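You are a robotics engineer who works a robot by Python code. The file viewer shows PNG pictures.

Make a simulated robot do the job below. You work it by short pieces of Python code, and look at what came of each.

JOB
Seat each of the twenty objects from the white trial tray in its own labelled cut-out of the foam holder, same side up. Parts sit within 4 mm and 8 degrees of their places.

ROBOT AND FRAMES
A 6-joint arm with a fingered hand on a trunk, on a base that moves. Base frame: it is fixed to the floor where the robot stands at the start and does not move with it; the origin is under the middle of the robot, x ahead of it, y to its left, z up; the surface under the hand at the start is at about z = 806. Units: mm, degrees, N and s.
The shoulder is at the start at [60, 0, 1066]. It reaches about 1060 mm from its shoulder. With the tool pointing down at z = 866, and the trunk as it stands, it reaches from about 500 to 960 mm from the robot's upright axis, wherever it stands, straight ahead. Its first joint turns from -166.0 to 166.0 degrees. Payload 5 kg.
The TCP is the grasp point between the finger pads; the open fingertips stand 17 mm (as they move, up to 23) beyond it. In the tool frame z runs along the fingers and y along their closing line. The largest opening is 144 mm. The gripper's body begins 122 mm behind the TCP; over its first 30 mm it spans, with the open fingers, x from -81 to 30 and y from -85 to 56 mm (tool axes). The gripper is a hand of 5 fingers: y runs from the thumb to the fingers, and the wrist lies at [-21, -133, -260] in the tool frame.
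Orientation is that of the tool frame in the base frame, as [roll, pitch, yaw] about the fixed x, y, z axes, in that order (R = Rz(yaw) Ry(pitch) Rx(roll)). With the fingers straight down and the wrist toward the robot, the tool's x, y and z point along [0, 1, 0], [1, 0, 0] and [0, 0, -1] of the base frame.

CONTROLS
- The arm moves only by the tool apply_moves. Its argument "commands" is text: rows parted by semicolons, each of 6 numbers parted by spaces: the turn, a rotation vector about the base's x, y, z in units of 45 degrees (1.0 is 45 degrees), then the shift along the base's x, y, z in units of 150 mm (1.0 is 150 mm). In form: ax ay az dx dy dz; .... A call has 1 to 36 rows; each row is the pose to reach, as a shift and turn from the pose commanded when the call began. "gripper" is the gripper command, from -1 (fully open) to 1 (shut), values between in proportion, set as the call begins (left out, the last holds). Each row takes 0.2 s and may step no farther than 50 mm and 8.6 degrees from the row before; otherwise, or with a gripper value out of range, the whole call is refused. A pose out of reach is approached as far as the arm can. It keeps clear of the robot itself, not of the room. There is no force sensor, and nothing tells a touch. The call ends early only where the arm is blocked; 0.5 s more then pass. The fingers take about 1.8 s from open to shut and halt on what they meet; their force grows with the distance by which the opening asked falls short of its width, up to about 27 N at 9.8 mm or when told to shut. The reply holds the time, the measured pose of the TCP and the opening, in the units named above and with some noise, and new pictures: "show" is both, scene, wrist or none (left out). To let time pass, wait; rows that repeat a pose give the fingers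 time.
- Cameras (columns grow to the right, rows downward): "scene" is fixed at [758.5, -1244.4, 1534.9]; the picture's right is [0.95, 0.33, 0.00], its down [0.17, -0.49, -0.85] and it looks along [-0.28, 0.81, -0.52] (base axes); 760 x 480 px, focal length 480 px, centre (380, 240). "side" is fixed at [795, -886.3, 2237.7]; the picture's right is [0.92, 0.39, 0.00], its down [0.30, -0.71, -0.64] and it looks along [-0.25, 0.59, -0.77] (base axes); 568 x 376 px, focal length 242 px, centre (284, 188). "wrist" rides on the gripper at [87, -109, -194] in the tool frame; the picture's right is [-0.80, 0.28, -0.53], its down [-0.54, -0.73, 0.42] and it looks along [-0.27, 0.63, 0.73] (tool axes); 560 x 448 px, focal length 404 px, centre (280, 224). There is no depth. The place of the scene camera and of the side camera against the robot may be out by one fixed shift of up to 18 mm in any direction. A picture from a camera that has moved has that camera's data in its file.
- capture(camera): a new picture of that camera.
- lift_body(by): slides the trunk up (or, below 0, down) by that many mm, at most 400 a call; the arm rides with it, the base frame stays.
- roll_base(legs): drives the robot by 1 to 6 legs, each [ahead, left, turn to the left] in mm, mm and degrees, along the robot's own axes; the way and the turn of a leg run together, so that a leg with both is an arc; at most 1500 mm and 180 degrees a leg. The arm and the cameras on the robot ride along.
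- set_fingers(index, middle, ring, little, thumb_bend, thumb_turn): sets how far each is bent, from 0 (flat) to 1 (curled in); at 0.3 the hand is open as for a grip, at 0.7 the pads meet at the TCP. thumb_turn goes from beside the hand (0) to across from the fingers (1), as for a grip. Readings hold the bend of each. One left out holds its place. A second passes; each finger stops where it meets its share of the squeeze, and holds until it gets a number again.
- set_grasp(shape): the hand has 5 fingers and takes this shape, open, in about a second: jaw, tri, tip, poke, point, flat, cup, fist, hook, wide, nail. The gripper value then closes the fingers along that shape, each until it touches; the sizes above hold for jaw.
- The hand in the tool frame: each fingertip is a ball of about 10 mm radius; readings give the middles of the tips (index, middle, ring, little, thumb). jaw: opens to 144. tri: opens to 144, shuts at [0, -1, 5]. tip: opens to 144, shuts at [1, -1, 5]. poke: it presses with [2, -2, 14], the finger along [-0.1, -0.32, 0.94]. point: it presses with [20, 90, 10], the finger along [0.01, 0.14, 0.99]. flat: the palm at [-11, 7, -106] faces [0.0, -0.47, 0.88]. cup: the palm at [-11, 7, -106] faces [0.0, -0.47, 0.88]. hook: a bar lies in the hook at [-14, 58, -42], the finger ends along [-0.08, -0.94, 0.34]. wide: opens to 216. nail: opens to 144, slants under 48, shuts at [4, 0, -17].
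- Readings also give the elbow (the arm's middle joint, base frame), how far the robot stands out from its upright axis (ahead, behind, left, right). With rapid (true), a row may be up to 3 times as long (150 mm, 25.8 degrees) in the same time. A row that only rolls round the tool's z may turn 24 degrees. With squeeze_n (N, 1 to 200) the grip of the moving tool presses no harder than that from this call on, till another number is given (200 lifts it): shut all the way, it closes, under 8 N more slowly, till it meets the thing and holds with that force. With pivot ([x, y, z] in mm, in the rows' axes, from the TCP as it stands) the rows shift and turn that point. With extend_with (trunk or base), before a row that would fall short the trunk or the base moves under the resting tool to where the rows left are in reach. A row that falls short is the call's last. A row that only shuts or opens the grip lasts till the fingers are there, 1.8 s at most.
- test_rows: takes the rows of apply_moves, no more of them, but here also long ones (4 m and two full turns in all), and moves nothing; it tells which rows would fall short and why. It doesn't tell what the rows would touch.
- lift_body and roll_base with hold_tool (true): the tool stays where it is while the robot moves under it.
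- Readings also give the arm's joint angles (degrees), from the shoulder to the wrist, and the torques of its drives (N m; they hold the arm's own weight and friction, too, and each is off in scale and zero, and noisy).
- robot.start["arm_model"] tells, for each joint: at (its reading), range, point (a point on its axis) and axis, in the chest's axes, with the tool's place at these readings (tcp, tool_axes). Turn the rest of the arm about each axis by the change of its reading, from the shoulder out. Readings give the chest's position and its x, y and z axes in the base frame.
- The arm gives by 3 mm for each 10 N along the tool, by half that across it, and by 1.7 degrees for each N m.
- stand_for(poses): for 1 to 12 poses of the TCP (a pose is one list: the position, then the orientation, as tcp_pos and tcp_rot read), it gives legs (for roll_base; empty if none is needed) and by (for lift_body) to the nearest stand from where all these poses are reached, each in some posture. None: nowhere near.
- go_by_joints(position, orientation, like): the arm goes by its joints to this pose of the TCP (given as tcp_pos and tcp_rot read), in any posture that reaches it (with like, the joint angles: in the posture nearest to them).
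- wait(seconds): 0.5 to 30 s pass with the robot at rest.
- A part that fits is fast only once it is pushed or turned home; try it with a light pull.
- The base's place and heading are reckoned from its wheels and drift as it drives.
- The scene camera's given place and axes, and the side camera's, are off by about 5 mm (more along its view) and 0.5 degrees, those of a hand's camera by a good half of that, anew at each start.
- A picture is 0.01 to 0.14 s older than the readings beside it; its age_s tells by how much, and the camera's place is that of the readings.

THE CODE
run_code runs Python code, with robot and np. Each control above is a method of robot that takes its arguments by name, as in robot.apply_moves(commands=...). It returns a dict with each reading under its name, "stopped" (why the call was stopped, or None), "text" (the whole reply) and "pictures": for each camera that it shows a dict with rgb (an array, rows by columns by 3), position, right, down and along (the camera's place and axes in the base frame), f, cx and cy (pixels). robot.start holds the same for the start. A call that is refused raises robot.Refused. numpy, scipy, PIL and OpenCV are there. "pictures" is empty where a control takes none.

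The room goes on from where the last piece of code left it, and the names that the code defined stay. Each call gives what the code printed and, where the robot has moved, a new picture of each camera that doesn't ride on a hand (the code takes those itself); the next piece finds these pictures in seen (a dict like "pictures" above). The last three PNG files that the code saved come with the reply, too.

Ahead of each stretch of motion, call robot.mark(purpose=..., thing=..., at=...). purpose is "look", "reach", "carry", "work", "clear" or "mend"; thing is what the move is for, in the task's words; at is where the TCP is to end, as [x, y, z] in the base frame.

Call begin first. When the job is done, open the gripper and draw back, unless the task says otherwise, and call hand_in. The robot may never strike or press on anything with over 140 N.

Request:
begin()

```text
The code runs in /workdir/runs/start0.
time: 0.0
tcp_pos: [462.0, -201.5, 1068.3]
tcp_rot: [180.0, 0.1, 90.0]
width: 143.5
shape: jaw
bend: [0.3, 0.3, 0.3, 0.3, 0.3, 0.97]
fingertips: [[9.0, 81.4, 4.8], [-16.2, 81.9, 6.0], [-39.1, 82.8, 0.1], [-61.2, 80.4, -25.4], [0.0, -83.4, 2.5]]
joint angles: [39.7, -15.0, 0.0, 123.0, 17.5, 54.4, -71.1]
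joint torques: [-1.6, -14.44, -0.11, -17.73, 1.54, -0.68, -0.05]
elbow: [19.8, 33.7, 1418.0]
trunk travel left (down, up): [-475.0, 115.0]
robot x, y, heading: [-0.8, -0.6, 0.1]
stands out: [569.0, 319.0, 319.0, 319.0]
chest position: [0.4, 0.1, 1065.8]
chest axes: [[1.0, 0.0, -0.0003], [0.0, 1.0, 0.0], [0.0003, 0.0, 1.0]]
at 0 s; pictures: scene, side
```

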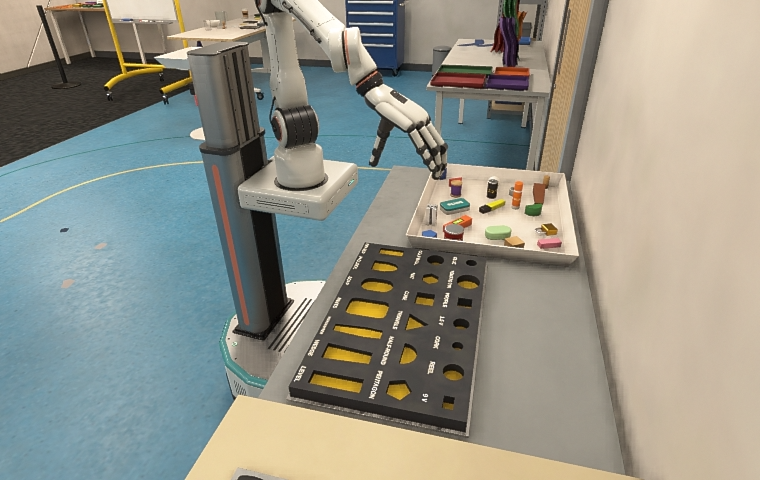

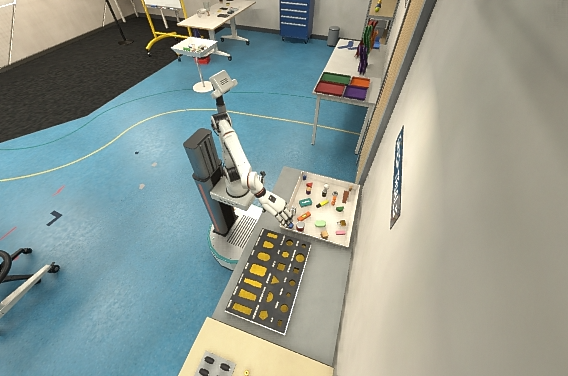

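```python
import numpy as np, cv2, json
from PIL import Image
print(robot.start.keys())
print(robot.start['arm_model'])
print(robot.start['text'])
for c in ['scene','side','wrist']:
    r=robot.capture(camera=c)
    p=r['pictures'][c]
    print(c,{k:v for k,v in p.items() if k!='rgb'})
    globals()['P_'+c]=p
def up(im,box,s,name):
    x0,y0,x1,y1=box
    a=cv2.resize(im[y0:y1,x0:x1],None,fx=s,fy=s,interpolation=cv2.INTER_CUBIC)
    Image.fromarray(a).save(name)
up(P_scene['rgb'],(395,150,595,275),6,'a.png')
up(P_scene['rgb'],(275,230,505,445),5,'b.png')
up(P_wrist['rgb'],(0,0,560,448),2,'c.png')
```

```text
dict_keys(['stopped', 'text', 'time', 'tcp_pos', 'tcp_rot', 'width', 'shape', 'bend', 'fingertips', 'joint angles', 'joint torques', 'elbow', 'trunk travel left (down, up)', 'robot x, y, heading', 'stands out', 'chest position', 'chest axes', 'pictures', 'arm_model'])
{'at': [39.74, -15.04, 0.0, 122.97, 17.49, 54.43, -71.14], 'range': [[-164.0, 164.0], [-84.0, 118.0], [0.0, 0.0], [2.0, 147.0], [-164.0, 164.0], [-164.0, 164.0], [-172.0, 172.0]], 'point': [[59.8, 0.0, -171.4], [59.7, 0.0, 0.3], [38.5, 17.6, 102.7], [18.1, 34.5, 352.0], [123.4, -53.0, 348.9], [327.6, -222.7, 263.0], [369.7, -222.7, 207.1]], 'axis': [[0.0003, 0.0, -1.0], [0.6393, 0.769, 0.0002], [0.0, 0.0, 0.0], [0.6393, 0.769, 0.0002], [0.7317, -0.6082, -0.3078], [0.9555, 0.2797, 0.0938], [0.6019, -0.0002, -0.7985]], 'slides': [False, False, False, False, False, False, False], 'tcp': [460.9, -201.5, 2.8], 'tool_axes': [[0.0003, 1.0, -0.0001], [1.0, -0.0003, 0.0002], [0.0002, -0.0001, -1.0]]}
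time: 0.0
tcp_pos: [462.0, -201.5, 1068.3]
tcp_rot: [180.0, 0.1, 90.0]
width: 143.5
shape: jaw
bend: [0.3, 0.3, 0.3, 0.3, 0.3, 0.97]
fingertips: [[9.0, 81.4, 4.8], [-16.2, 81.9, 6.0], [-39.1, 82.8, 0.1], [-61.2, 80.4, -25.4], [0.0, -83.4, 2.5]]
joint angles: [39.7, -15.0, 0.0, 123.0, 17.5, 54.4, -71.1]
joint torques: [-1.6, -14.44, -0.11, -17.73, 1.54, -0.68, -0.05]
elbow: [19.8, 33.7, 1418.0]
trunk travel left (down, up): [-475.0, 115.0]
robot x, y, heading: [-0.8, -0.6, 0.1]
stands out: [569.0, 319.0, 319.0, 319.0]
chest position: [0.4, 0.1, 1065.8]
chest axes: [[1.0, 0.0, -0.0003], [0.0, 1.0, 0.0], [0.0003, 0.0, 1.0]]
scene {'position': array([  758.5, -1244.4,  1534.9]), 'right': array([0.9452, 0.3264, 0.    ]), 'down': array([ 0.1703, -0.4932, -0.8531]), 'along': array([-0.2785,  0.8063, -0.5218]), 'f': 479.5, 'cx': 380.0, 'cy': 240.0, 'age_s': 0.129}
side {'position': array([ 795. , -886.3, 2237.7]), 'right': array([0.9205, 0.3907, 0.    ]), 'down': array([ 0.3007, -0.7085, -0.6385]), 'along': array([-0.2495,  0.5877, -0.7697]), 'f': 241.9, 'cx': 284.0, 'cy': 188.0, 'age_s': 0.109}
wrist {'position': array([ 353. , -115.3, 1262.6]), 'right': array([ 0.2816, -0.7969,  0.5344]), 'down': array([-0.7274, -0.5405, -0.4228]), 'along': array([ 0.6259, -0.2696, -0.7319]), 'f': 403.5, 'cx': 280.0, 'cy': 224.0, 'age_s': 0.109}
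at 0 s; pictures: a.png, b.png, c.png
```

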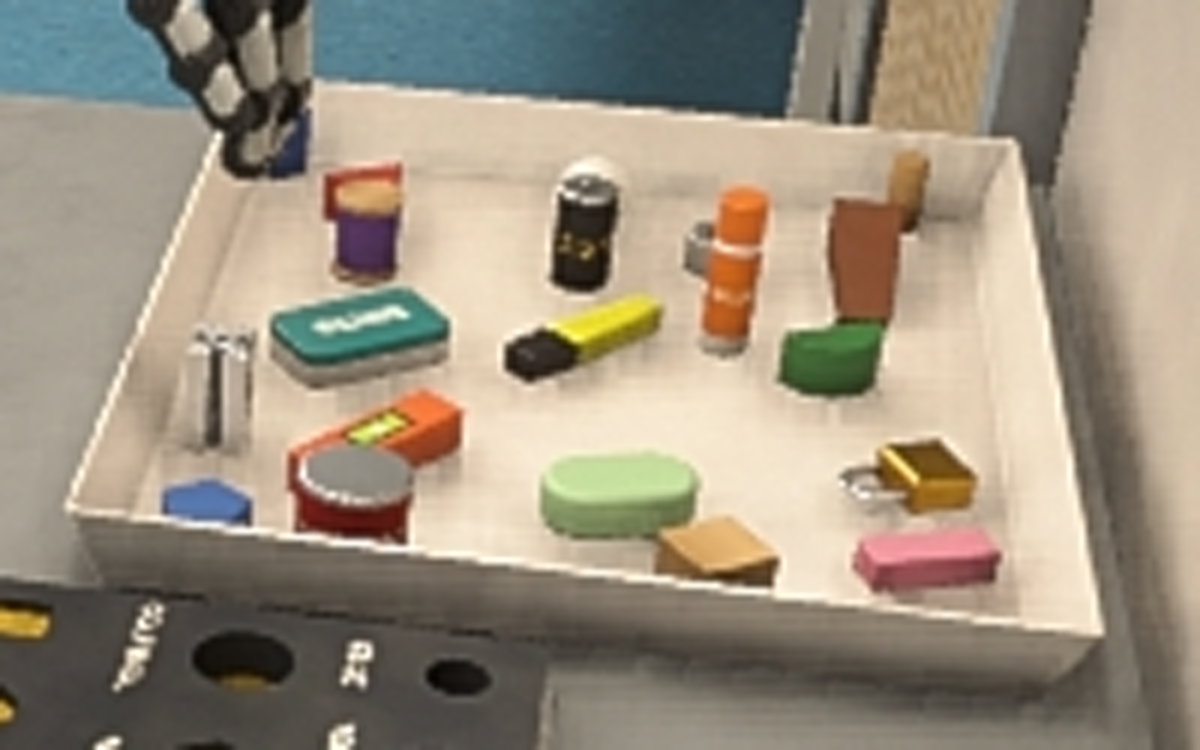

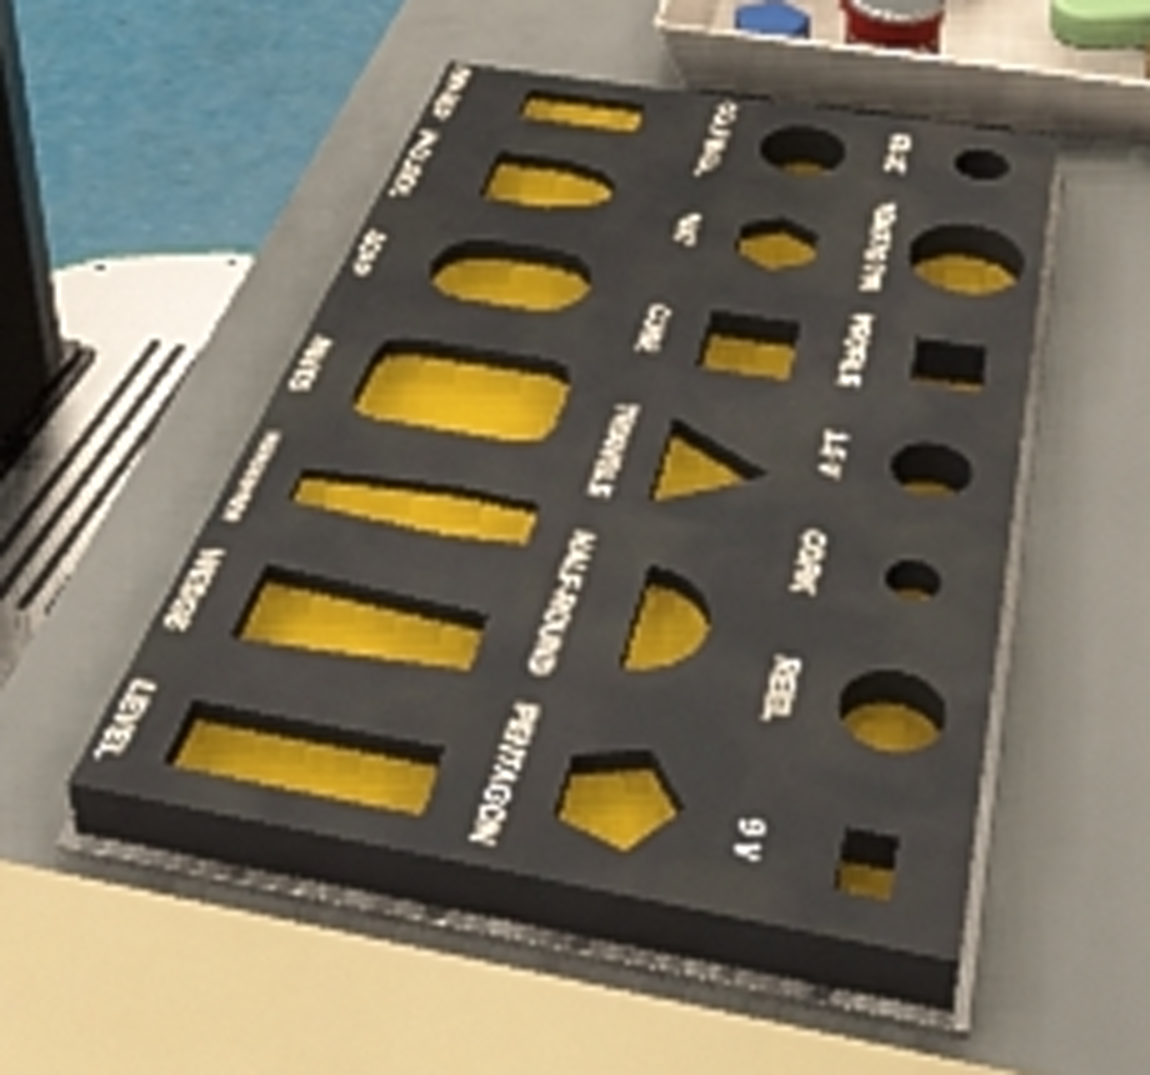

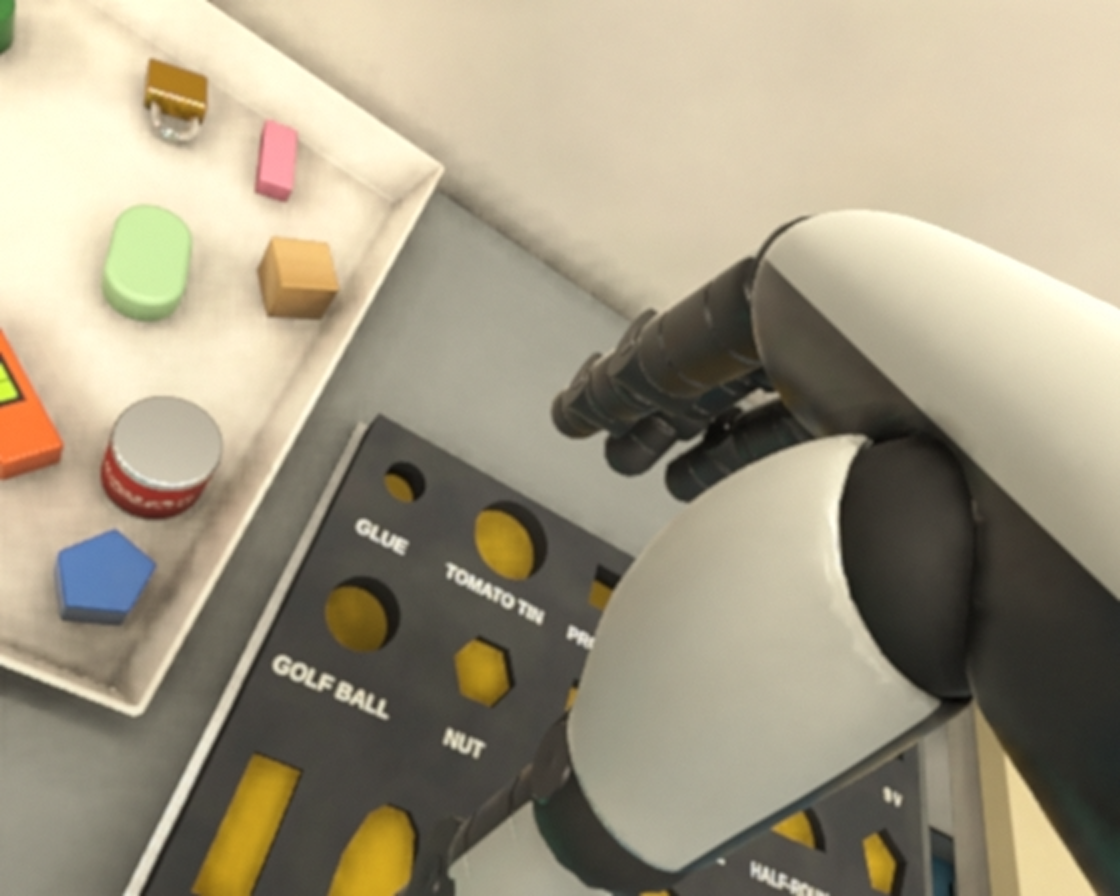

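```python
from scipy.spatial.transform import Rotation as Rot
from scipy.optimize import least_squares
def cap(c,n=6):
    acc=[];pos=[];ax=[]
    for i in range(n):
        r=robot.capture(camera=c); p=r['pictures'][c]
        acc.append(p['rgb'].astype(np.float32)); pos.append(p['position']); ax.append([p['right'],p['down'],p['along']])
    q=dict(p); q['rgb']=np.clip(np.mean(acc,0),0,255).astype(np.uint8)
    q['position']=np.mean(pos,0); A=np.mean(ax,0); U,S,Vt=np.linalg.svd(A); A=U@Vt
    q['right'],q['down'],q['along']=A
    q['std']=(np.std(pos,0),np.std(acc,0).mean())
    q['r']={k:v for k,v in r.items() if k not in('pictures','text')}
    return q
def proj(p,X):
    X=np.asarray(X,float); d=X-p['position']
    z=d@p['along']
    return np.stack([p['cx']+p['f']*(d@p['right'])/z,p['cy']+p['f']*(d@p['down'])/z],-1)
def ray(p,uv):
    uv=np.asarray(uv,float)
    return p['along']+((uv[...,0:1]-p['cx'])/p['f'])*p['right']+((uv[...,1:2]-p['cy'])/p['f'])*p['down']
def onz(p,uv,z):
    d=ray(p,uv); t=(z-p['position'][2])/d[...,2:3]
    return p['position']+t*d
def tri(obs):
    A=np.zeros((3,3));b=np.zeros(3)
    for p,uv in obs:
        d=ray(p,uv); d=d/np.linalg.norm(d); M=np.eye(3)-np.outer(d,d); A+=M; b+=M@p['position']
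    X=np.linalg.solve(A,b)
    return X,[np.round(proj(p,X)-np.array(uv),1) for p,uv in obs]
def ortho(p,z,x0,x1,y0,y1,s=2,grid=50):
    # picture: right = +x, up = +y
    xs=x0+(np.arange(int((x1-x0)*s))+.5)/s; ys=y1-(np.arange(int((y1-y0)*s))+.5)/s
    X,Y=np.meshgrid(xs,ys); uv=proj(p,np.stack([X,Y,np.full_like(X,z)],-1)).astype(np.float32)
    im=cv2.remap(p['rgb'],uv[...,0]-0.5,uv[...,1]-0.5,cv2.INTER_CUBIC)
    if grid:
        ov=im.copy()
        for x in range(int(np.ceil(x0/grid))*grid,int(x1),grid):
            c=int((x-x0)*s); cv2.line(ov,(c,0),(c,im.shape[0]),(0,255,255),1); cv2.putText(im,str(x),(c+2,12),0,0.4,(255,0,0),1);cv2.putText(ov,str(x),(c+2,12),0,0.4,(255,0,0),1)
        for y in range(int(np.ceil(y0/grid))*grid,int(y1),grid):
            c=int((y1-y)*s); cv2.line(ov,(0,c),(im.shape[1],c),(0,255,255),1); cv2.putText(im,str(y),(2,c-2),0,0.4,(255,0,0),1);cv2.putText(ov,str(y),(2,c-2),0,0.4,(255,0,0),1)
        im=cv2.addWeighted(im,0.65,ov,0.35,0)
    return im
def save(im,name): Image.fromarray(im).save(name)
S0=cap('scene',12); D0=cap('side',12); W0=cap('wrist',12)
print(S0['std'],D0['std'],W0['std'],W0['r']['time'])
save(ortho(S0,830,350,900,-750,300,1.3),'a.png')
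save(ortho(W0,830,350,900,-750,300,1.3),'b.png')
up(D0['rgb'],(215,160,375,345),7,'c.png')
```

```text
Traceback (most recent call last):
  File "code2", line 46, in <module>
    print(S0['std'],D0['std'],W0['std'],W0['r']['time'])
                                        ~~~~~~~^^^^^^^^
KeyError: 'time'
at 0 s; pictures: none, as the robot has not moved
```

```python
print(S0['std'],D0['std'],W0['std'],W0['r'])
save(ortho(S0,830,350,900,-750,300,1.3),'a.png')
save(ortho(W0,830,350,900,-750,300,1.3),'b.png')
up(D0['rgb'],(215,160,375,345),7,'c.png')
```

```text
(array([0.00000000e+00, 2.27373675e-13, 2.27373675e-13]), np.float32(0.71567506)) (array([0.00000000e+00, 1.13686838e-13, 4.54747351e-13]), np.float32(0.7386655)) (array([0.00000000e+00, 2.84217094e-14, 2.27373675e-13]), np.float32(7.2835307)) {'stopped': None, 'taken': ''}
at 0 s; pictures: a.png, b.png, c.png
```

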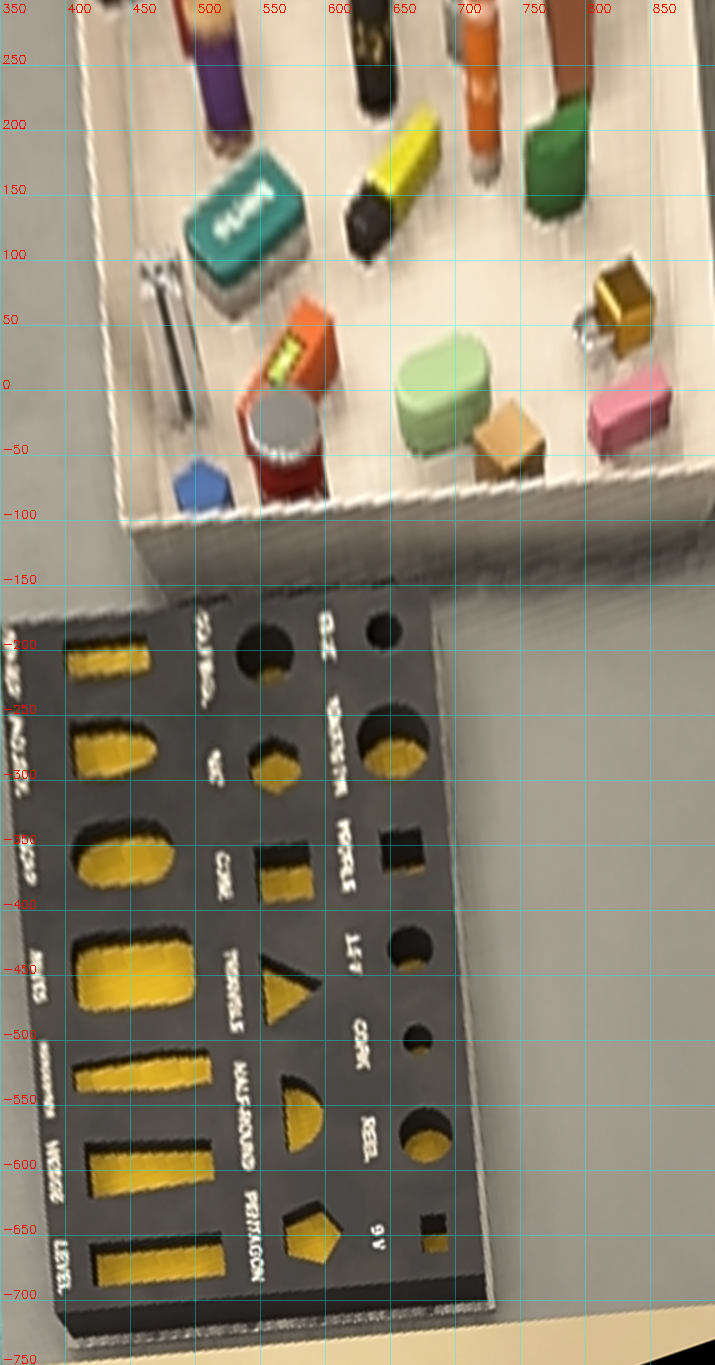

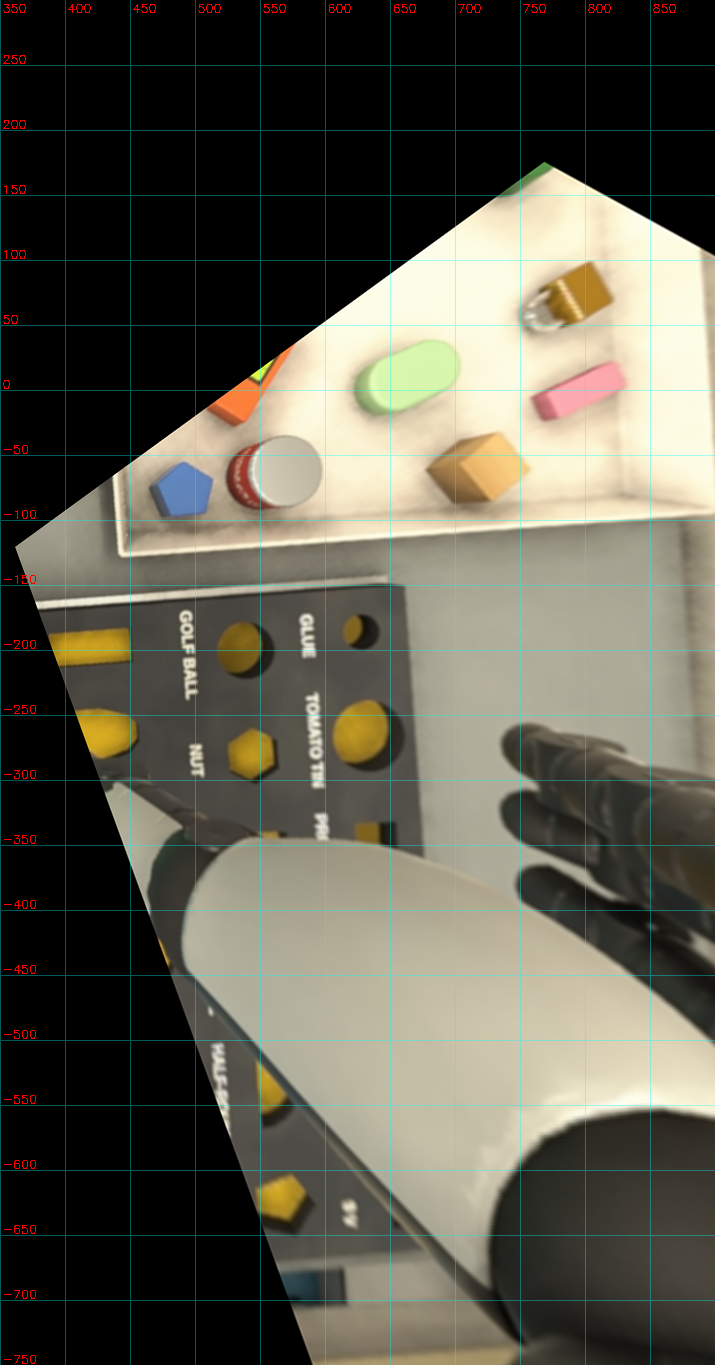

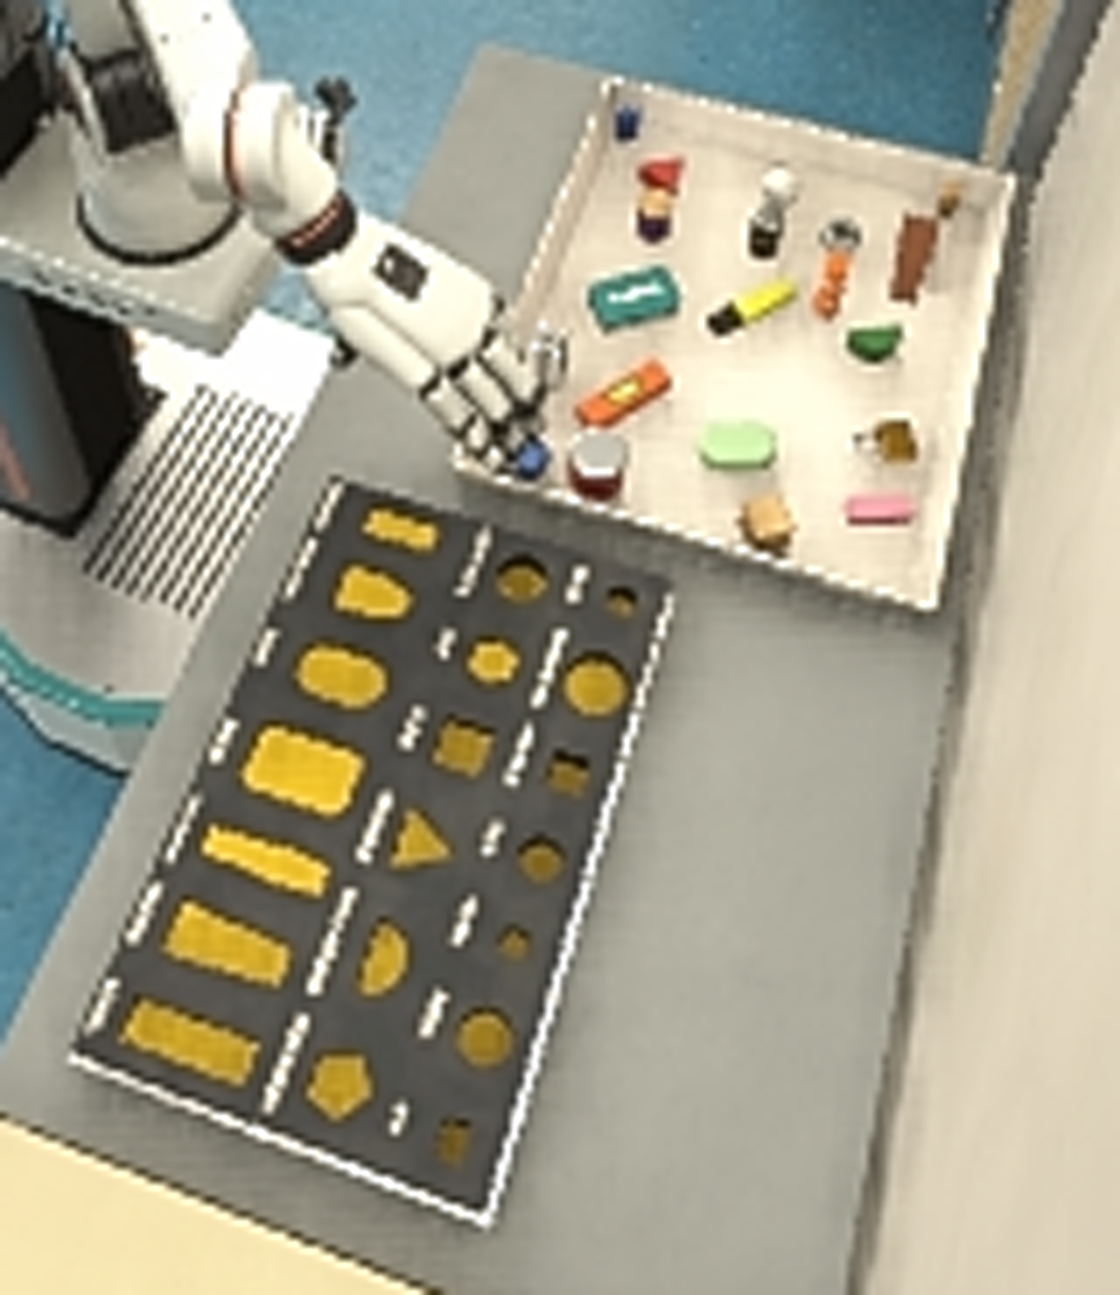

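```python
import time, os
print(os.cpu_count())
AM=robot.start['arm_model']
q0=np.array(AM['at']); PT=np.array(AM['point']); AX=np.array(AM['axis']); RG=np.array(AM['range'])
JI=[0,1,3,4,5,6]
def fk(q,chest=np.array([0,0,1065.8]),full=False):
    R=np.eye(3); t=np.zeros(3); pts=[]
    for i in JI:
        pts.append(R@PT[i]+t+chest)
        a=AX[i]/np.linalg.norm(AX[i])
        Ri=Rot.from_rotvec(a*np.radians(q[i]-q0[i])).as_matrix()
        t=t+R@(PT[i]-Ri@PT[i]); R=R@Ri
    p=R@np.array(AM['tcp'])+t+chest; Rt=R@np.array(AM['tool_axes']).T
    return (p,Rt,np.array(pts)) if full else (p,Rt)
def Rdown(yaw): return Rot.from_euler('xyz',[180,0,yaw],degrees=True).as_matrix()
def ik(p,Rt,qs=None,chest=np.array([0,0,1065.8])):
    qs=q0.copy() if qs is None else np.array(qs,float)
    def f(x):
        q=qs.copy(); q[JI]=x; pp,RR=fk(q,chest)
        return np.r_[pp-p,300*Rot.from_matrix(RR@Rt.T).as_rotvec()]
    s=least_squares(f,np.clip(qs[JI],RG[JI,0]+.01,RG[JI,1]-.01),bounds=(RG[JI,0],RG[JI,1]),max_nfev=60)
    q=qs.copy(); q[JI]=s.x
    return q,np.linalg.norm(s.fun)
print(fk(q0,full=True))
t0=time.time()
for nm,xy in dict(eraser=(425,-200),level=(460,-660),v9=(670,-630),glue=(630,-185),pent=(490,-80),cork=(770,380),er=(790,0),b9=(440,350)).items():
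    print(nm)
    for yaw in [0,30,60,90,120,150,180]:
        q,e=ik(np.array([*xy,840.]),Rdown(yaw))
        print('  ',yaw,np.round(q),round(e,1))
print(time.time()-t0)
```

```text
2
(array([ 460.9, -201.5, 1068.6]), array([[ 3.e-04,  1.e+00,  2.e-04],
       [ 1.e+00, -3.e-04, -1.e-04],
       [-1.e-04,  2.e-04, -1.e+00]]), array([[  59.8,    0. ,  894.4],
       [  59.7,    0. , 1066.1],
       [  18.1,   34.5, 1417.8],
       [ 123.4,  -53. , 1414.7],
       [ 327.6, -222.7, 1328.8],
       [ 369.7, -222.7, 1272.9]]))
eraser
   0 [ 11.   7.   0. 138. -72.  51. 112.] 0.0
   30 [ 19.  -0.   0. 147. -88.  27. 108.] 0.0
   60 [ 32.  -1.   0. 147. -42.  -3.  42.] 8.5
   90 [  44.    3.    0.  143.   70.   29. -121.] 0.0
   120 [  48.   11.    0.  132.   44.   52. -136.] 0.0
   150 [  46.   20.    0.  119.   22.   71. -153.] 0.0
   180 [  41.   27.    0.  109.    3.   87. -171.] 0.0
level
   0 [  54.   46.    0.   76.  150.  -38. -105.] 0.0
   30 [60. 44.  0. 79. -5. 23. -7.] 0.0
   60 [ 66.  49.   0.  70.  27.  41. -73.] 0.0
   90 [  69.   62.    0.   47.   19.   73. -105.] 0.0
   120 [  68.   81.    0.   12.    2.  109. -134.] 24.7
   150 [  66.   81.    0.   12.  -13.  124. -167.] 68.8
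   180 [  59.   69.    0.   32.  -20.  111. -172.] 137.8
v9
   0 [ 40.  72.   0.  29. 164. -67. -98.] 9.4
   30 [ 45.  65.   0.  41. -26.  45.  12.] 0.0
   60 [ 50.  71.   0.  31.   4.  52. -43.] 0.0
   90 [ 54.  82.   0.  12.  12.  74. -83.] 29.0
   120 [  55.   82.    0.   12.   12.   88. -115.] 77.6
   150 [  54.   81.    0.   12.    3.  103. -146.] 125.8
   180 [  50.   79.    0.   14.  -13.  112. -172.] 164.7
glue
   0 [  5.  32.   0. 100. 150. -64. -47.] 0.0
   30 [  9.  24.   0. 112. 130. -38. -71.] 0.0
   60 [  17.   21.    0.  117.  126.  -11. -111.] 0.0
   90 [ 25.  23.   0. 114.  56.  20. -86.] 0.0
   120 [  30.   30.    0.  103.   42.   47. -113.] 0.0
   150 [  31.   40.    0.   87.   23.   73. -135.] 0.0
   180 [  28.   50.    0.   70.    2.   98. -159.] 0.0
pent
   0 [ -7.  15.   0. 127. -64.  64. 114.] 0.0
   30 [ -4.   6.   0. 139. -77.  42. 108.] 0.0
   60 [  6.   1.   0. 145. -97.  16. 108.] 0.0
   90 [  19.    2.    0.  144.   94.   13. -116.] 0.0
   120 [  27.    9.    0.  135.   58.   38. -125.] 0.0
   150 [  28.   17.    0.  123.   35.   60. -141.] 0.0
   180 [  25.   25.    0.  111.   14.   79. -159.] 0.0
cork
   0 [-39.  63.   0.  51. 164. -91. -16.] 121.8
   30 [-39.  66.   0.  42. 164. -89. -44.] 43.8
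   60 [-36.  60.   0.  50. 160. -70. -77.] 0.0
   90 [ -32.   51.    0.   67.  156.  -40. -114.] 0.0
   120 [-26.  50.   0.  69.  -1.  28. -16.] 0.0
   150 [-21.  57.   0.  57.  22.  49. -73.] 0.0
   180 [ -19.   81.    0.   12.    9.   91. -104.] 3.5
er
   0 [-11.  55.   0.  62. 164. -86. -39.] 24.7
   30 [ -9.  47.   0.  75. 152. -62. -68.] 0.0
   60 [  -5.   39.    0.   88.  144.  -33. -101.] 0.0
   90 [  2.  38.   0.  90.   0.  18. -11.] 0.0
   120 [  8.  43.   0.  81.  33.  38. -80.] 0.0
   150 [  10.   54.    0.   62.   23.   68. -110.] 0.0
   180 [  10.   75.    0.   23.    1.  109. -138.] 0.0
b9
   0 [-53.  39.   0.  89. -53. 102. 120.] 0.0
   30 [-57.  31.   0. 102. -59.  83. 112.] 0.0
   60 [-57.  22.   0. 116. -66.  61. 106.] 0.0
   90 [-53.  15.   0. 127. 123. -37. -61.] 0.0
   120 [-44.  11.   0. 132.  96. -10. -80.] 0.0
   150 [ -34.   13.    0.  129.   73.   18. -103.] 0.0
   180 [ -28.   20.    0.  119.   49.   44. -121.] 0.0
3.4938337802886963
at 0 s; pictures: none, as the robot has not moved
```

```python
AXn=np.array([a/max(np.linalg.norm(a),1e-9) for a in AX]); TCP0=np.array(AM['tcp']); RT0=np.array(AM['tool_axes']).T
U,_,Vt=np.linalg.svd(RT0); RT0=U@Vt
def rodr(a,t):
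    K=np.array([[0,-a[2],a[1]],[a[2],0,-a[0]],[-a[1],a[0],0]]); return np.eye(3)+np.sin(t)*K+(1-np.cos(t))*K@K
def fkj(q):
    R=np.eye(3); t=np.zeros(3); pts=[]; axs=[]
    for i in JI:
        pts.append(R@PT[i]+t); axs.append(R@AXn[i])
        Ri=rodr(AXn[i],np.radians(q[i]-q0[i])); t=t+R@(PT[i]-Ri@PT[i]); R=R@Ri
    p=R@TCP0+t; pts=np.array(pts); axs=np.array(axs)
    J=np.r_[np.cross(axs,p-pts).T,300*axs.T]
    return p,R@RT0,J,pts
def ikn(p,Rt,qs,chest,hd=0,it=40):
    Rz=Rot.from_euler('z',hd,degrees=True).as_matrix()
    p=Rz.T@(np.array(p,float)-chest); Rt=Rz.T@Rt
    q=np.array(qs,float)
    for k in range(it):
        pp,RR,J,_=fkj(q); e=np.r_[p-pp,300*cv2.Rodrigues(Rt@RR.T)[0].ravel()]
        n=np.linalg.norm(e)
        if n<0.05: break
        dq=np.degrees(J.T@np.linalg.solve(J@J.T+(4+0.5*n)*np.eye(6),e)); m=np.abs(dq).max()
        if m>20: dq*=20/m
        q[JI]+=dq; q[JI]=np.clip(q[JI],RG[JI,0],RG[JI,1])
    return q,n
def seed(p,yaw,chest,hd=0):
    az=np.degrees(np.arctan2(p[1]-chest[1],p[0]-chest[0]-60)); rel=(yaw-90-az+180)%360-180
    return np.array([-(az-hd),20,0,100,np.clip(rel*0.6,-40,40),55,-20-rel*1.3])
pts=dict(eraser=(425,-200),level=(460,-660),v9=(670,-630),glue=(630,-185),pent=(490,-80),cork=(770,380),er=(790,0),b9=(440,350),wedge=(460,-590),padl=(430,-270))
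for cz in [966,866,790]:
    print('chest',cz)
    ch=np.array([0,0,cz])
    for nm,xy in pts.items():
        s=''
        for yaw in [-30,3,30,60,93,120,150,183]:
            p=[*xy,840.]
            q,e=ikn(p,Rdown(yaw),seed(p,yaw,ch),ch)
            s+=(' %4d:[%3d %4d %3d %4d]'%(yaw,q[3],q[4],q[5],q[6]) if e<1 else ' %4d:[ ---- %4d ----- ]'%(yaw,e))
        print('%7s'%nm,s)
# table edge, chest platform
print(onz(S0,[[392,167],[265,395],[565,262],[627,478]],806))
print(tri([(S0,(357,168)),(D0,(215+300/7,160+225/7))]))
```

```text
chest 966
 eraser   -30:[122  -61  84  102]    3:[134  -63  61   89]   30:[142  -57  37   68]   60:[144    0  18  -11]   93:[137   38  41  -95]  120:[127   29  62 -123]  150:[115   13  83 -148]  183:[ ----   10 ----- ]
  level   -30:[ 56  -60  77   61]    3:[ 73  -42  45   39]   30:[ 75   -8  34   -9]   60:[ 66   17  50  -66]   93:[ 36   10  87 -104]  120:[ ----   42 ----- ]  150:[ ----   92 ----- ]  183:[ ----  227 ----- ]
     v9   -30:[ ----   70 ----- ]    3:[ ----   12 ----- ]   30:[ 33  -27  57    4]   60:[ ----    1 ----- ]   93:[ ----   55 ----- ]  120:[ ----  107 ----- ]  150:[ ----  159 ----- ]  183:[ ----  211 ----- ]
   glue   -30:[ 80  -64 101   92]    3:[ 98  -62  71   83]   30:[108  -58  46   70]   60:[114  -29  22   26]   93:[109   30  32  -67]  120:[ 99   29  55 -102]  150:[ 83   15  82 -130]  183:[ 63   -5 113 -162]
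   pent   -30:[111  -59  96  107]    3:[124  -63  74   96]   30:[134  -63  53   83]   60:[140  -46  26   50]   93:[139   32  25  -61]  120:[131   37  48 -104]  150:[119   23  71 -132]  183:[106    4  93 -158]
   cork   -30:[ ----  171 ----- ]    3:[ ----  101 ----- ]   30:[ ----   36 ----- ]   60:[ 44  -59  80   54]   93:[ 63  -38  47   30]  120:[ 65   -5  39  -17]  150:[ 51   13  58  -68]  183:[ ----   23 ----- ]
     er   -30:[ ----   45 ----- ]    3:[ 49  -68 102   71]   30:[ 71  -59  71   67]   60:[ 84  -45  43   46]   93:[ 85    0  30  -19]  120:[ 77   21  47  -71]  150:[ 58   16  77 -106]  183:[ ----   14 ----- ]
     b9   -30:[ 75  -54 130  121]    3:[ 86  -59 113  108]   30:[ 98  -61  95  100]   60:[112  -63  72   91]   93:[124  -60  43   74]  120:[128  -33  20   32]  150:[125   33  27  -66]  183:[114   32  55 -110]
  wedge   -30:[ 73  -61  74   70]    3:[ 88  -47  42   49]   30:[ 90  -11  28    0]   60:[ 83   22  42  -66]   93:[ 64   18  74 -106]  120:[ 37    2 106 -133]  150:[ ----   38 ----- ]  183:[ ----  206 ----- ]
   padl   -30:[118  -62  80   98]    3:[130  -63  53   83]   30:[137  -51  29   58]   60:[137   20  19  -39]   93:[128   37  46 -102]  120:[117   26  68 -127]  150:[105    9  89 -152]  183:[ ----   41 ----- ]
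chest 866
 eraser   -30:[114  -65 100   88]    3:[126  -61  75   71]   30:[133  -47  52   46]   60:[135   -7  38  -14]   93:[129   22  55  -82]  120:[120   19  76 -116]  150:[108    5  97 -145]  183:[ ----   25 ----- ]
  level   -30:[ 45  -62  90   48]    3:[ 64  -40  58   27]   30:[ 67  -12  49  -13]   60:[ 56    8  63  -62]   93:[ ----    6 ----- ]  120:[ ----   61 ----- ]  150:[ ----  110 ----- ]  183:[ ----  245 ----- ]
     v9   -30:[ ----   90 ----- ]    3:[ ----   34 ----- ]   30:[ ----   13 ----- ]   60:[ ----   25 ----- ]   93:[ ----   73 ----- ]  120:[ ----  124 ----- ]  150:[ ----  174 ----- ]  183:[ ----  224 ----- ]
   glue   -30:[ 72  -71 115   78]    3:[ 90  -63  83   70]   30:[101  -52  58   54]   60:[106  -24  38   12]   93:[102   15  45  -57]  120:[ 92   19  67  -95]  150:[ 75    9  95 -127]  183:[ 54  -14 129 -165]
   pent   -30:[103  -66 112   93]    3:[117  -64  88   81]   30:[126  -58  66   65]   60:[132  -35  42   28]   93:[130   12  42  -48]  120:[123   22  61  -93]  150:[112   14  84 -127]  183:[ 99   -2 108 -158]
   cork   -30:[ ----  202 ----- ]    3:[ ----  129 ----- ]   30:[ ----   59 ----- ]   60:[ 26  -63  96   38]   93:[ 54  -37  61   20]  120:[ 55  -11  54  -19]  150:[ 38    4  73  -65]  183:[ ----   43 ----- ]
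     er   -30:[ ----   74 ----- ]    3:[ 35  -76 118   55]   30:[ 62  -60  83   54]   60:[ 76  -42  55   33]   93:[ 78   -6  44  -20]  120:[ 69   12  59  -66]  150:[ 47    9  90 -102]  183:[ ----   34 ----- ]
     b9   -30:[ 66  -74 155  100]    3:[ 78  -71 131   92]   30:[ 91  -67 109   86]   60:[105  -63  84   76]   93:[116  -52  56   55]  120:[120  -25  37   14]  150:[117   15  42  -54]  183:[107   21  67 -102]
  wedge   -30:[ 65  -62  85   58]    3:[ 80  -43  55   36]   30:[ 83  -14  42   -6]   60:[ 76   12  54  -61]   93:[ 55   11  86 -102]  120:[ ----    5 ----- ]  150:[ ----   59 ----- ]  183:[ ----  203 ----- ]
   padl   -30:[110  -65  94   83]    3:[122  -58  67   66]   30:[128  -40  44   36]   60:[128    3  37  -31]   93:[120   23  59  -91]  120:[110   16  81 -121]  150:[ 98    1 103 -150]  183:[ ----   64 ----- ]
chest 790
 eraser   -30:[106  -71 112   76]    3:[118  -62  86   60]   30:[124  -46  64   35]   60:[125  -11  51  -17]   93:[120   13  66  -77]  120:[111   12  87 -112]  150:[100    0 109 -144]  183:[ ----   49 ----- ]
  level   -30:[ 24  -68 107   32]    3:[ 54  -41  70   18]   30:[ 56  -16  61  -17]   60:[ 43    1  76  -61]   93:[ ----   32 ----- ]  120:[ ----   82 ----- ]  150:[ ----  130 ----- ]  183:[ ----  249 ----- ]
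     v9   -30:[ ----  111 ----- ]    3:[ ----   57 ----- ]   30:[ ----   37 ----- ]   60:[ ----   48 ----- ]   93:[ ----   94 ----- ]  120:[ ----  143 ----- ]  150:[ ----  190 ----- ]  183:[ ----  238 ----- ]
   glue   -30:[ 62  -80 128   65]    3:[ 82  -65  93   60]   30:[ 93  -51  68   44]   60:[ 98  -24  50    5]   93:[ 94    7  56  -54]  120:[ 84   13  77  -92]  150:[ 66    3 106 -126]  183:[ ----    4 ----- ]
   pent   -30:[ 95  -74 126   80]    3:[108  -68 100   69]   30:[117  -58  77   53]   60:[123  -34  55   18]   93:[121    4  54  -46]  120:[115   15  72  -89]  150:[104    8  95 -124]  183:[ 91   -9 121 -159]
   cork   -30:[ ----  231 ----- ]    3:[ ----  155 ----- ]   30:[ ----   84 ----- ]   60:[ ----   22 ----- ]   93:[ 40  -39  75   10]  120:[ 42  -15  68  -23]  150:[ ----   83 ----- ]  183:[ ----   65 ----- ]
     er   -30:[ ----   97 ----- ]    3:[ ----   14 ----- ]   30:[ 51  -63  94   43]   60:[ 67  -42  66   24]   93:[ 69  -10  56  -22]  120:[ 59    5  71  -64]  150:[ 28    1 105 -101]  183:[ ----   56 ----- ]
     b9   -30:[ ----  711 ----- ]    3:[ 69  -86 150   74]   30:[ 83  -75 122   74]   60:[ 97  -66  95   65]   93:[108  -51  66   44]  120:[112  -25  49    7]  150:[109    7  53  -50]  183:[ 99   14  77  -98]
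  wedge   -30:[ 54  -65  97   47]    3:[ 71  -43  65   26]   30:[ 74  -17  54  -10]   60:[ 66    5  66  -58]   93:[ 41    4  98 -100]  120:[ ----   29 ----- ]  150:[ ----   78 ----- ]  183:[ ----  342 ----- ]
   padl   -30:[102  -69 105   72]    3:[114  -58  77   54]   30:[119  -38  56   25]   60:[119   -2  50  -30]   93:[112   15  70  -86]  120:[102   10  91 -118]  150:[ 89   -4 115 -151]  183:[ ----  101 ----- ]
[[ 236.34226668  410.10615146  806.        ]
 [ 347.11841715 -724.72135603  806.        ]
 [ 880.66826185  -62.366039    806.        ]
 [ 984.40917492 -681.71028449  806.        ]]
(array([254.03515741, -26.61004409, 981.62855122]), [array([-3.9, -0.9]), array([1.8, 0.4])])
at 0 s; pictures: none, as the robot has not moved
```

```python
up(S0['rgb'],(200,100,420,420),4,'a.png')
print(onz(S0,[[357,167],[325,207],[240,185]],894))
save(ortho(S0,810,380,900,-150,480,1.6),'b.png')
save(ortho(D0,825,380,900,-150,480,1.6),'c.png')
```

```text
[[ 186.55375019  171.39906626  894.        ]
 [ 206.80576015 -133.26415487  894.        ]
 [-109.26095475  -83.93812706  894.        ]]
at 0 s; pictures: a.png, b.png, c.png
```

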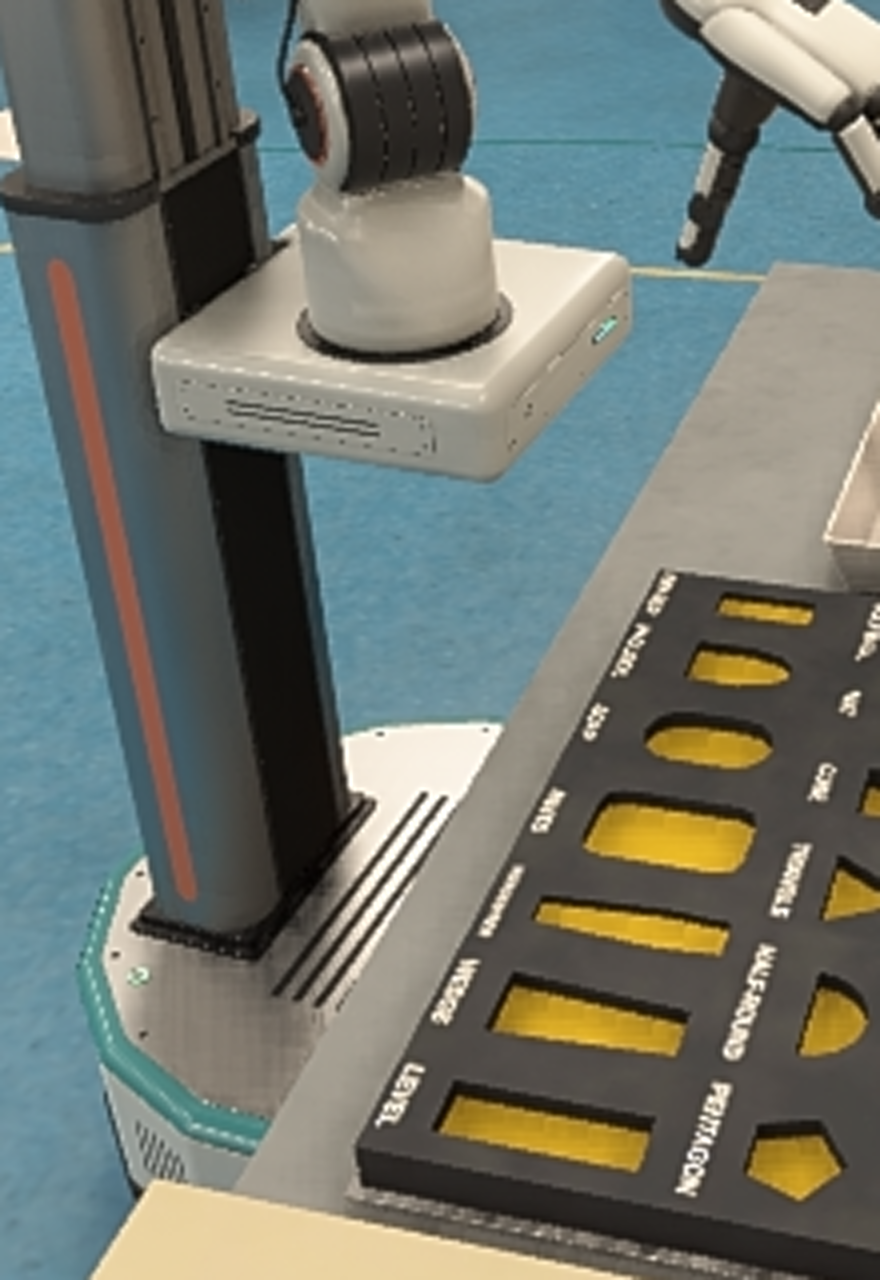

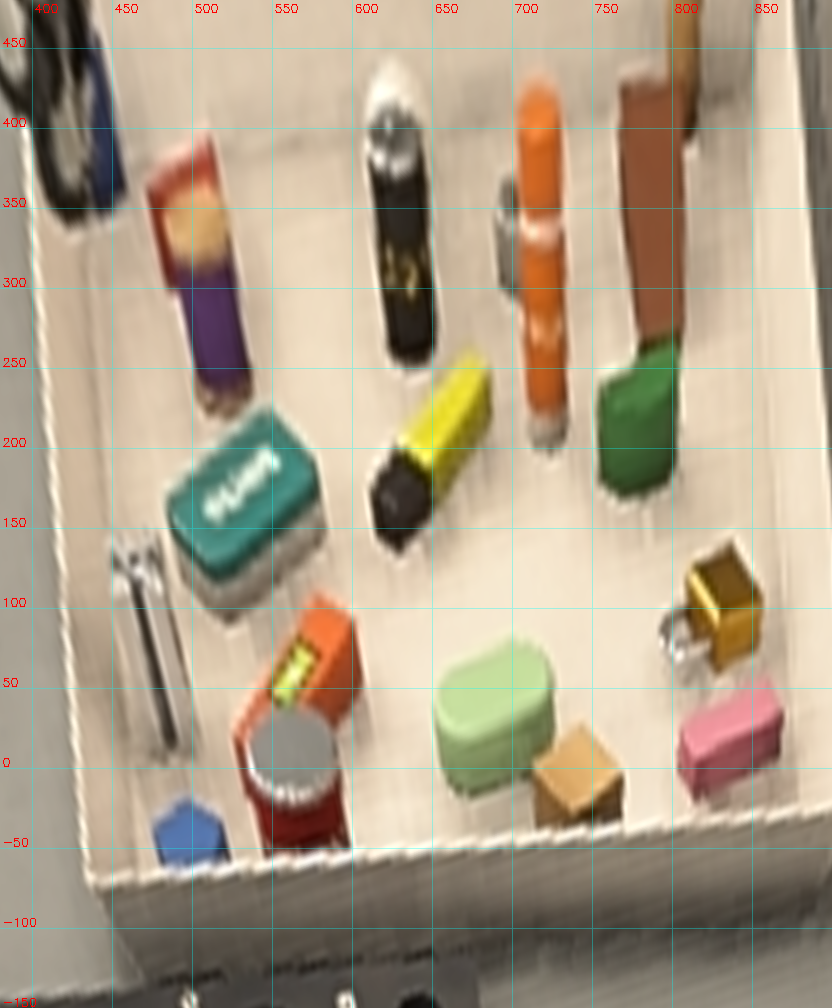

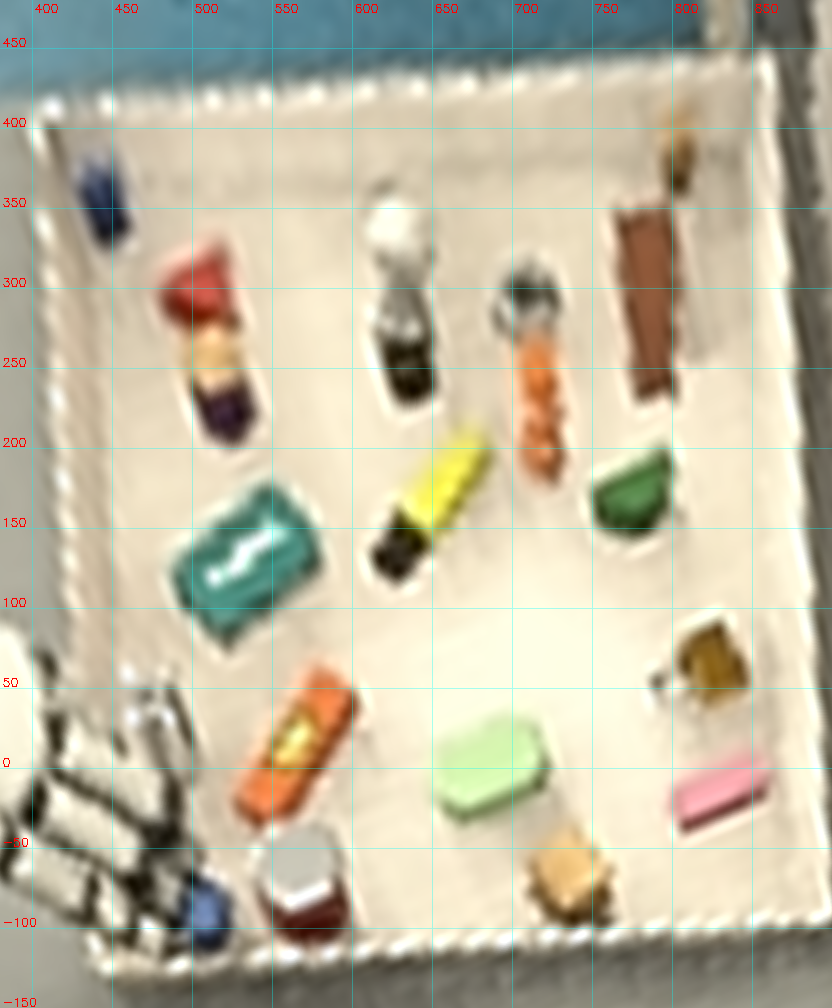

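```python
LOG=[]
def brief(r):
    print('t',r['time'],'pos',r['tcp_pos'],'rot',r['tcp_rot'],'w',r['width'],'q',r['joint angles'],'stop',r['stopped'])
VIEWS={'W0':W0}; W0['r']=robot.start
robot.mark(purpose='reach',thing='a stand that reaches the tray and the foam holder',at=[462,-301,978])
r=robot.roll_base(legs=[[0,-100,0]]); brief(r); print(r['robot x, y, heading'],r['chest position'])
W1=cap('wrist',8); W1['r']=r; VIEWS['W1']=W1
S1=cap('scene',4); D1=cap('side',4)
r=robot.lift_body(by=-90); brief(r); print(r['text'])
W2=cap('wrist',8); W2['r']=r; VIEWS['W2']=W2
up(W1['rgb'],(0,0,560,448),2,'a.png'); up(W2['rgb'],(0,0,560,448),2,'b.png')
```

```text
t 1.4 pos [461.3, -301.8, 1067.5] rot [180.0, 0.1, 89.9] w 143.5 q [39.7, -15.0, 0.0, 122.9, 17.5, 54.4, -71.1] stop None
[-5.5, -96.3, 0.1] [0.3, -99.5, 1066.0]
t 3.1 pos [463.1, -301.3, 978.4] rot [180.0, 0.1, 89.9] w 143.5 q [39.7, -15.0, 0.0, 122.8, 17.4, 54.5, -71.0] stop None
time: 3.1
tcp_pos: [463.1, -301.3, 978.4]
tcp_rot: [180.0, 0.1, 89.9]
width: 143.5
shape: jaw
bend: [0.3, 0.3, 0.3, 0.3, 0.3, 0.97]
fingertips: [[9.0, 81.4, 4.8], [-16.2, 81.9, 6.0], [-39.1, 82.8, 0.1], [-61.2, 80.4, -25.4], [0.0, -83.4, 2.5]]
joint angles: [39.7, -15.0, 0.0, 122.8, 17.4, 54.5, -71.0]
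joint torques: [-1.62, -14.11, -0.2, -17.66, 1.63, -0.74, -0.1]
elbow: [18.6, -65.7, 1325.8]
trunk travel left (down, up): [-385.0, 205.0]
robot x, y, heading: [-5.5, -96.4, 0.1]
stands out: [570.0, 319.0, 319.0, 319.0]
chest position: [0.5, -100.4, 975.4]
chest axes: [[1.0, -0.0011, -0.0003], [0.0011, 1.0, 0.0], [0.0003, 0.0, 1.0]]
at 3 s; pictures: scene, side, a.png, b.png
```

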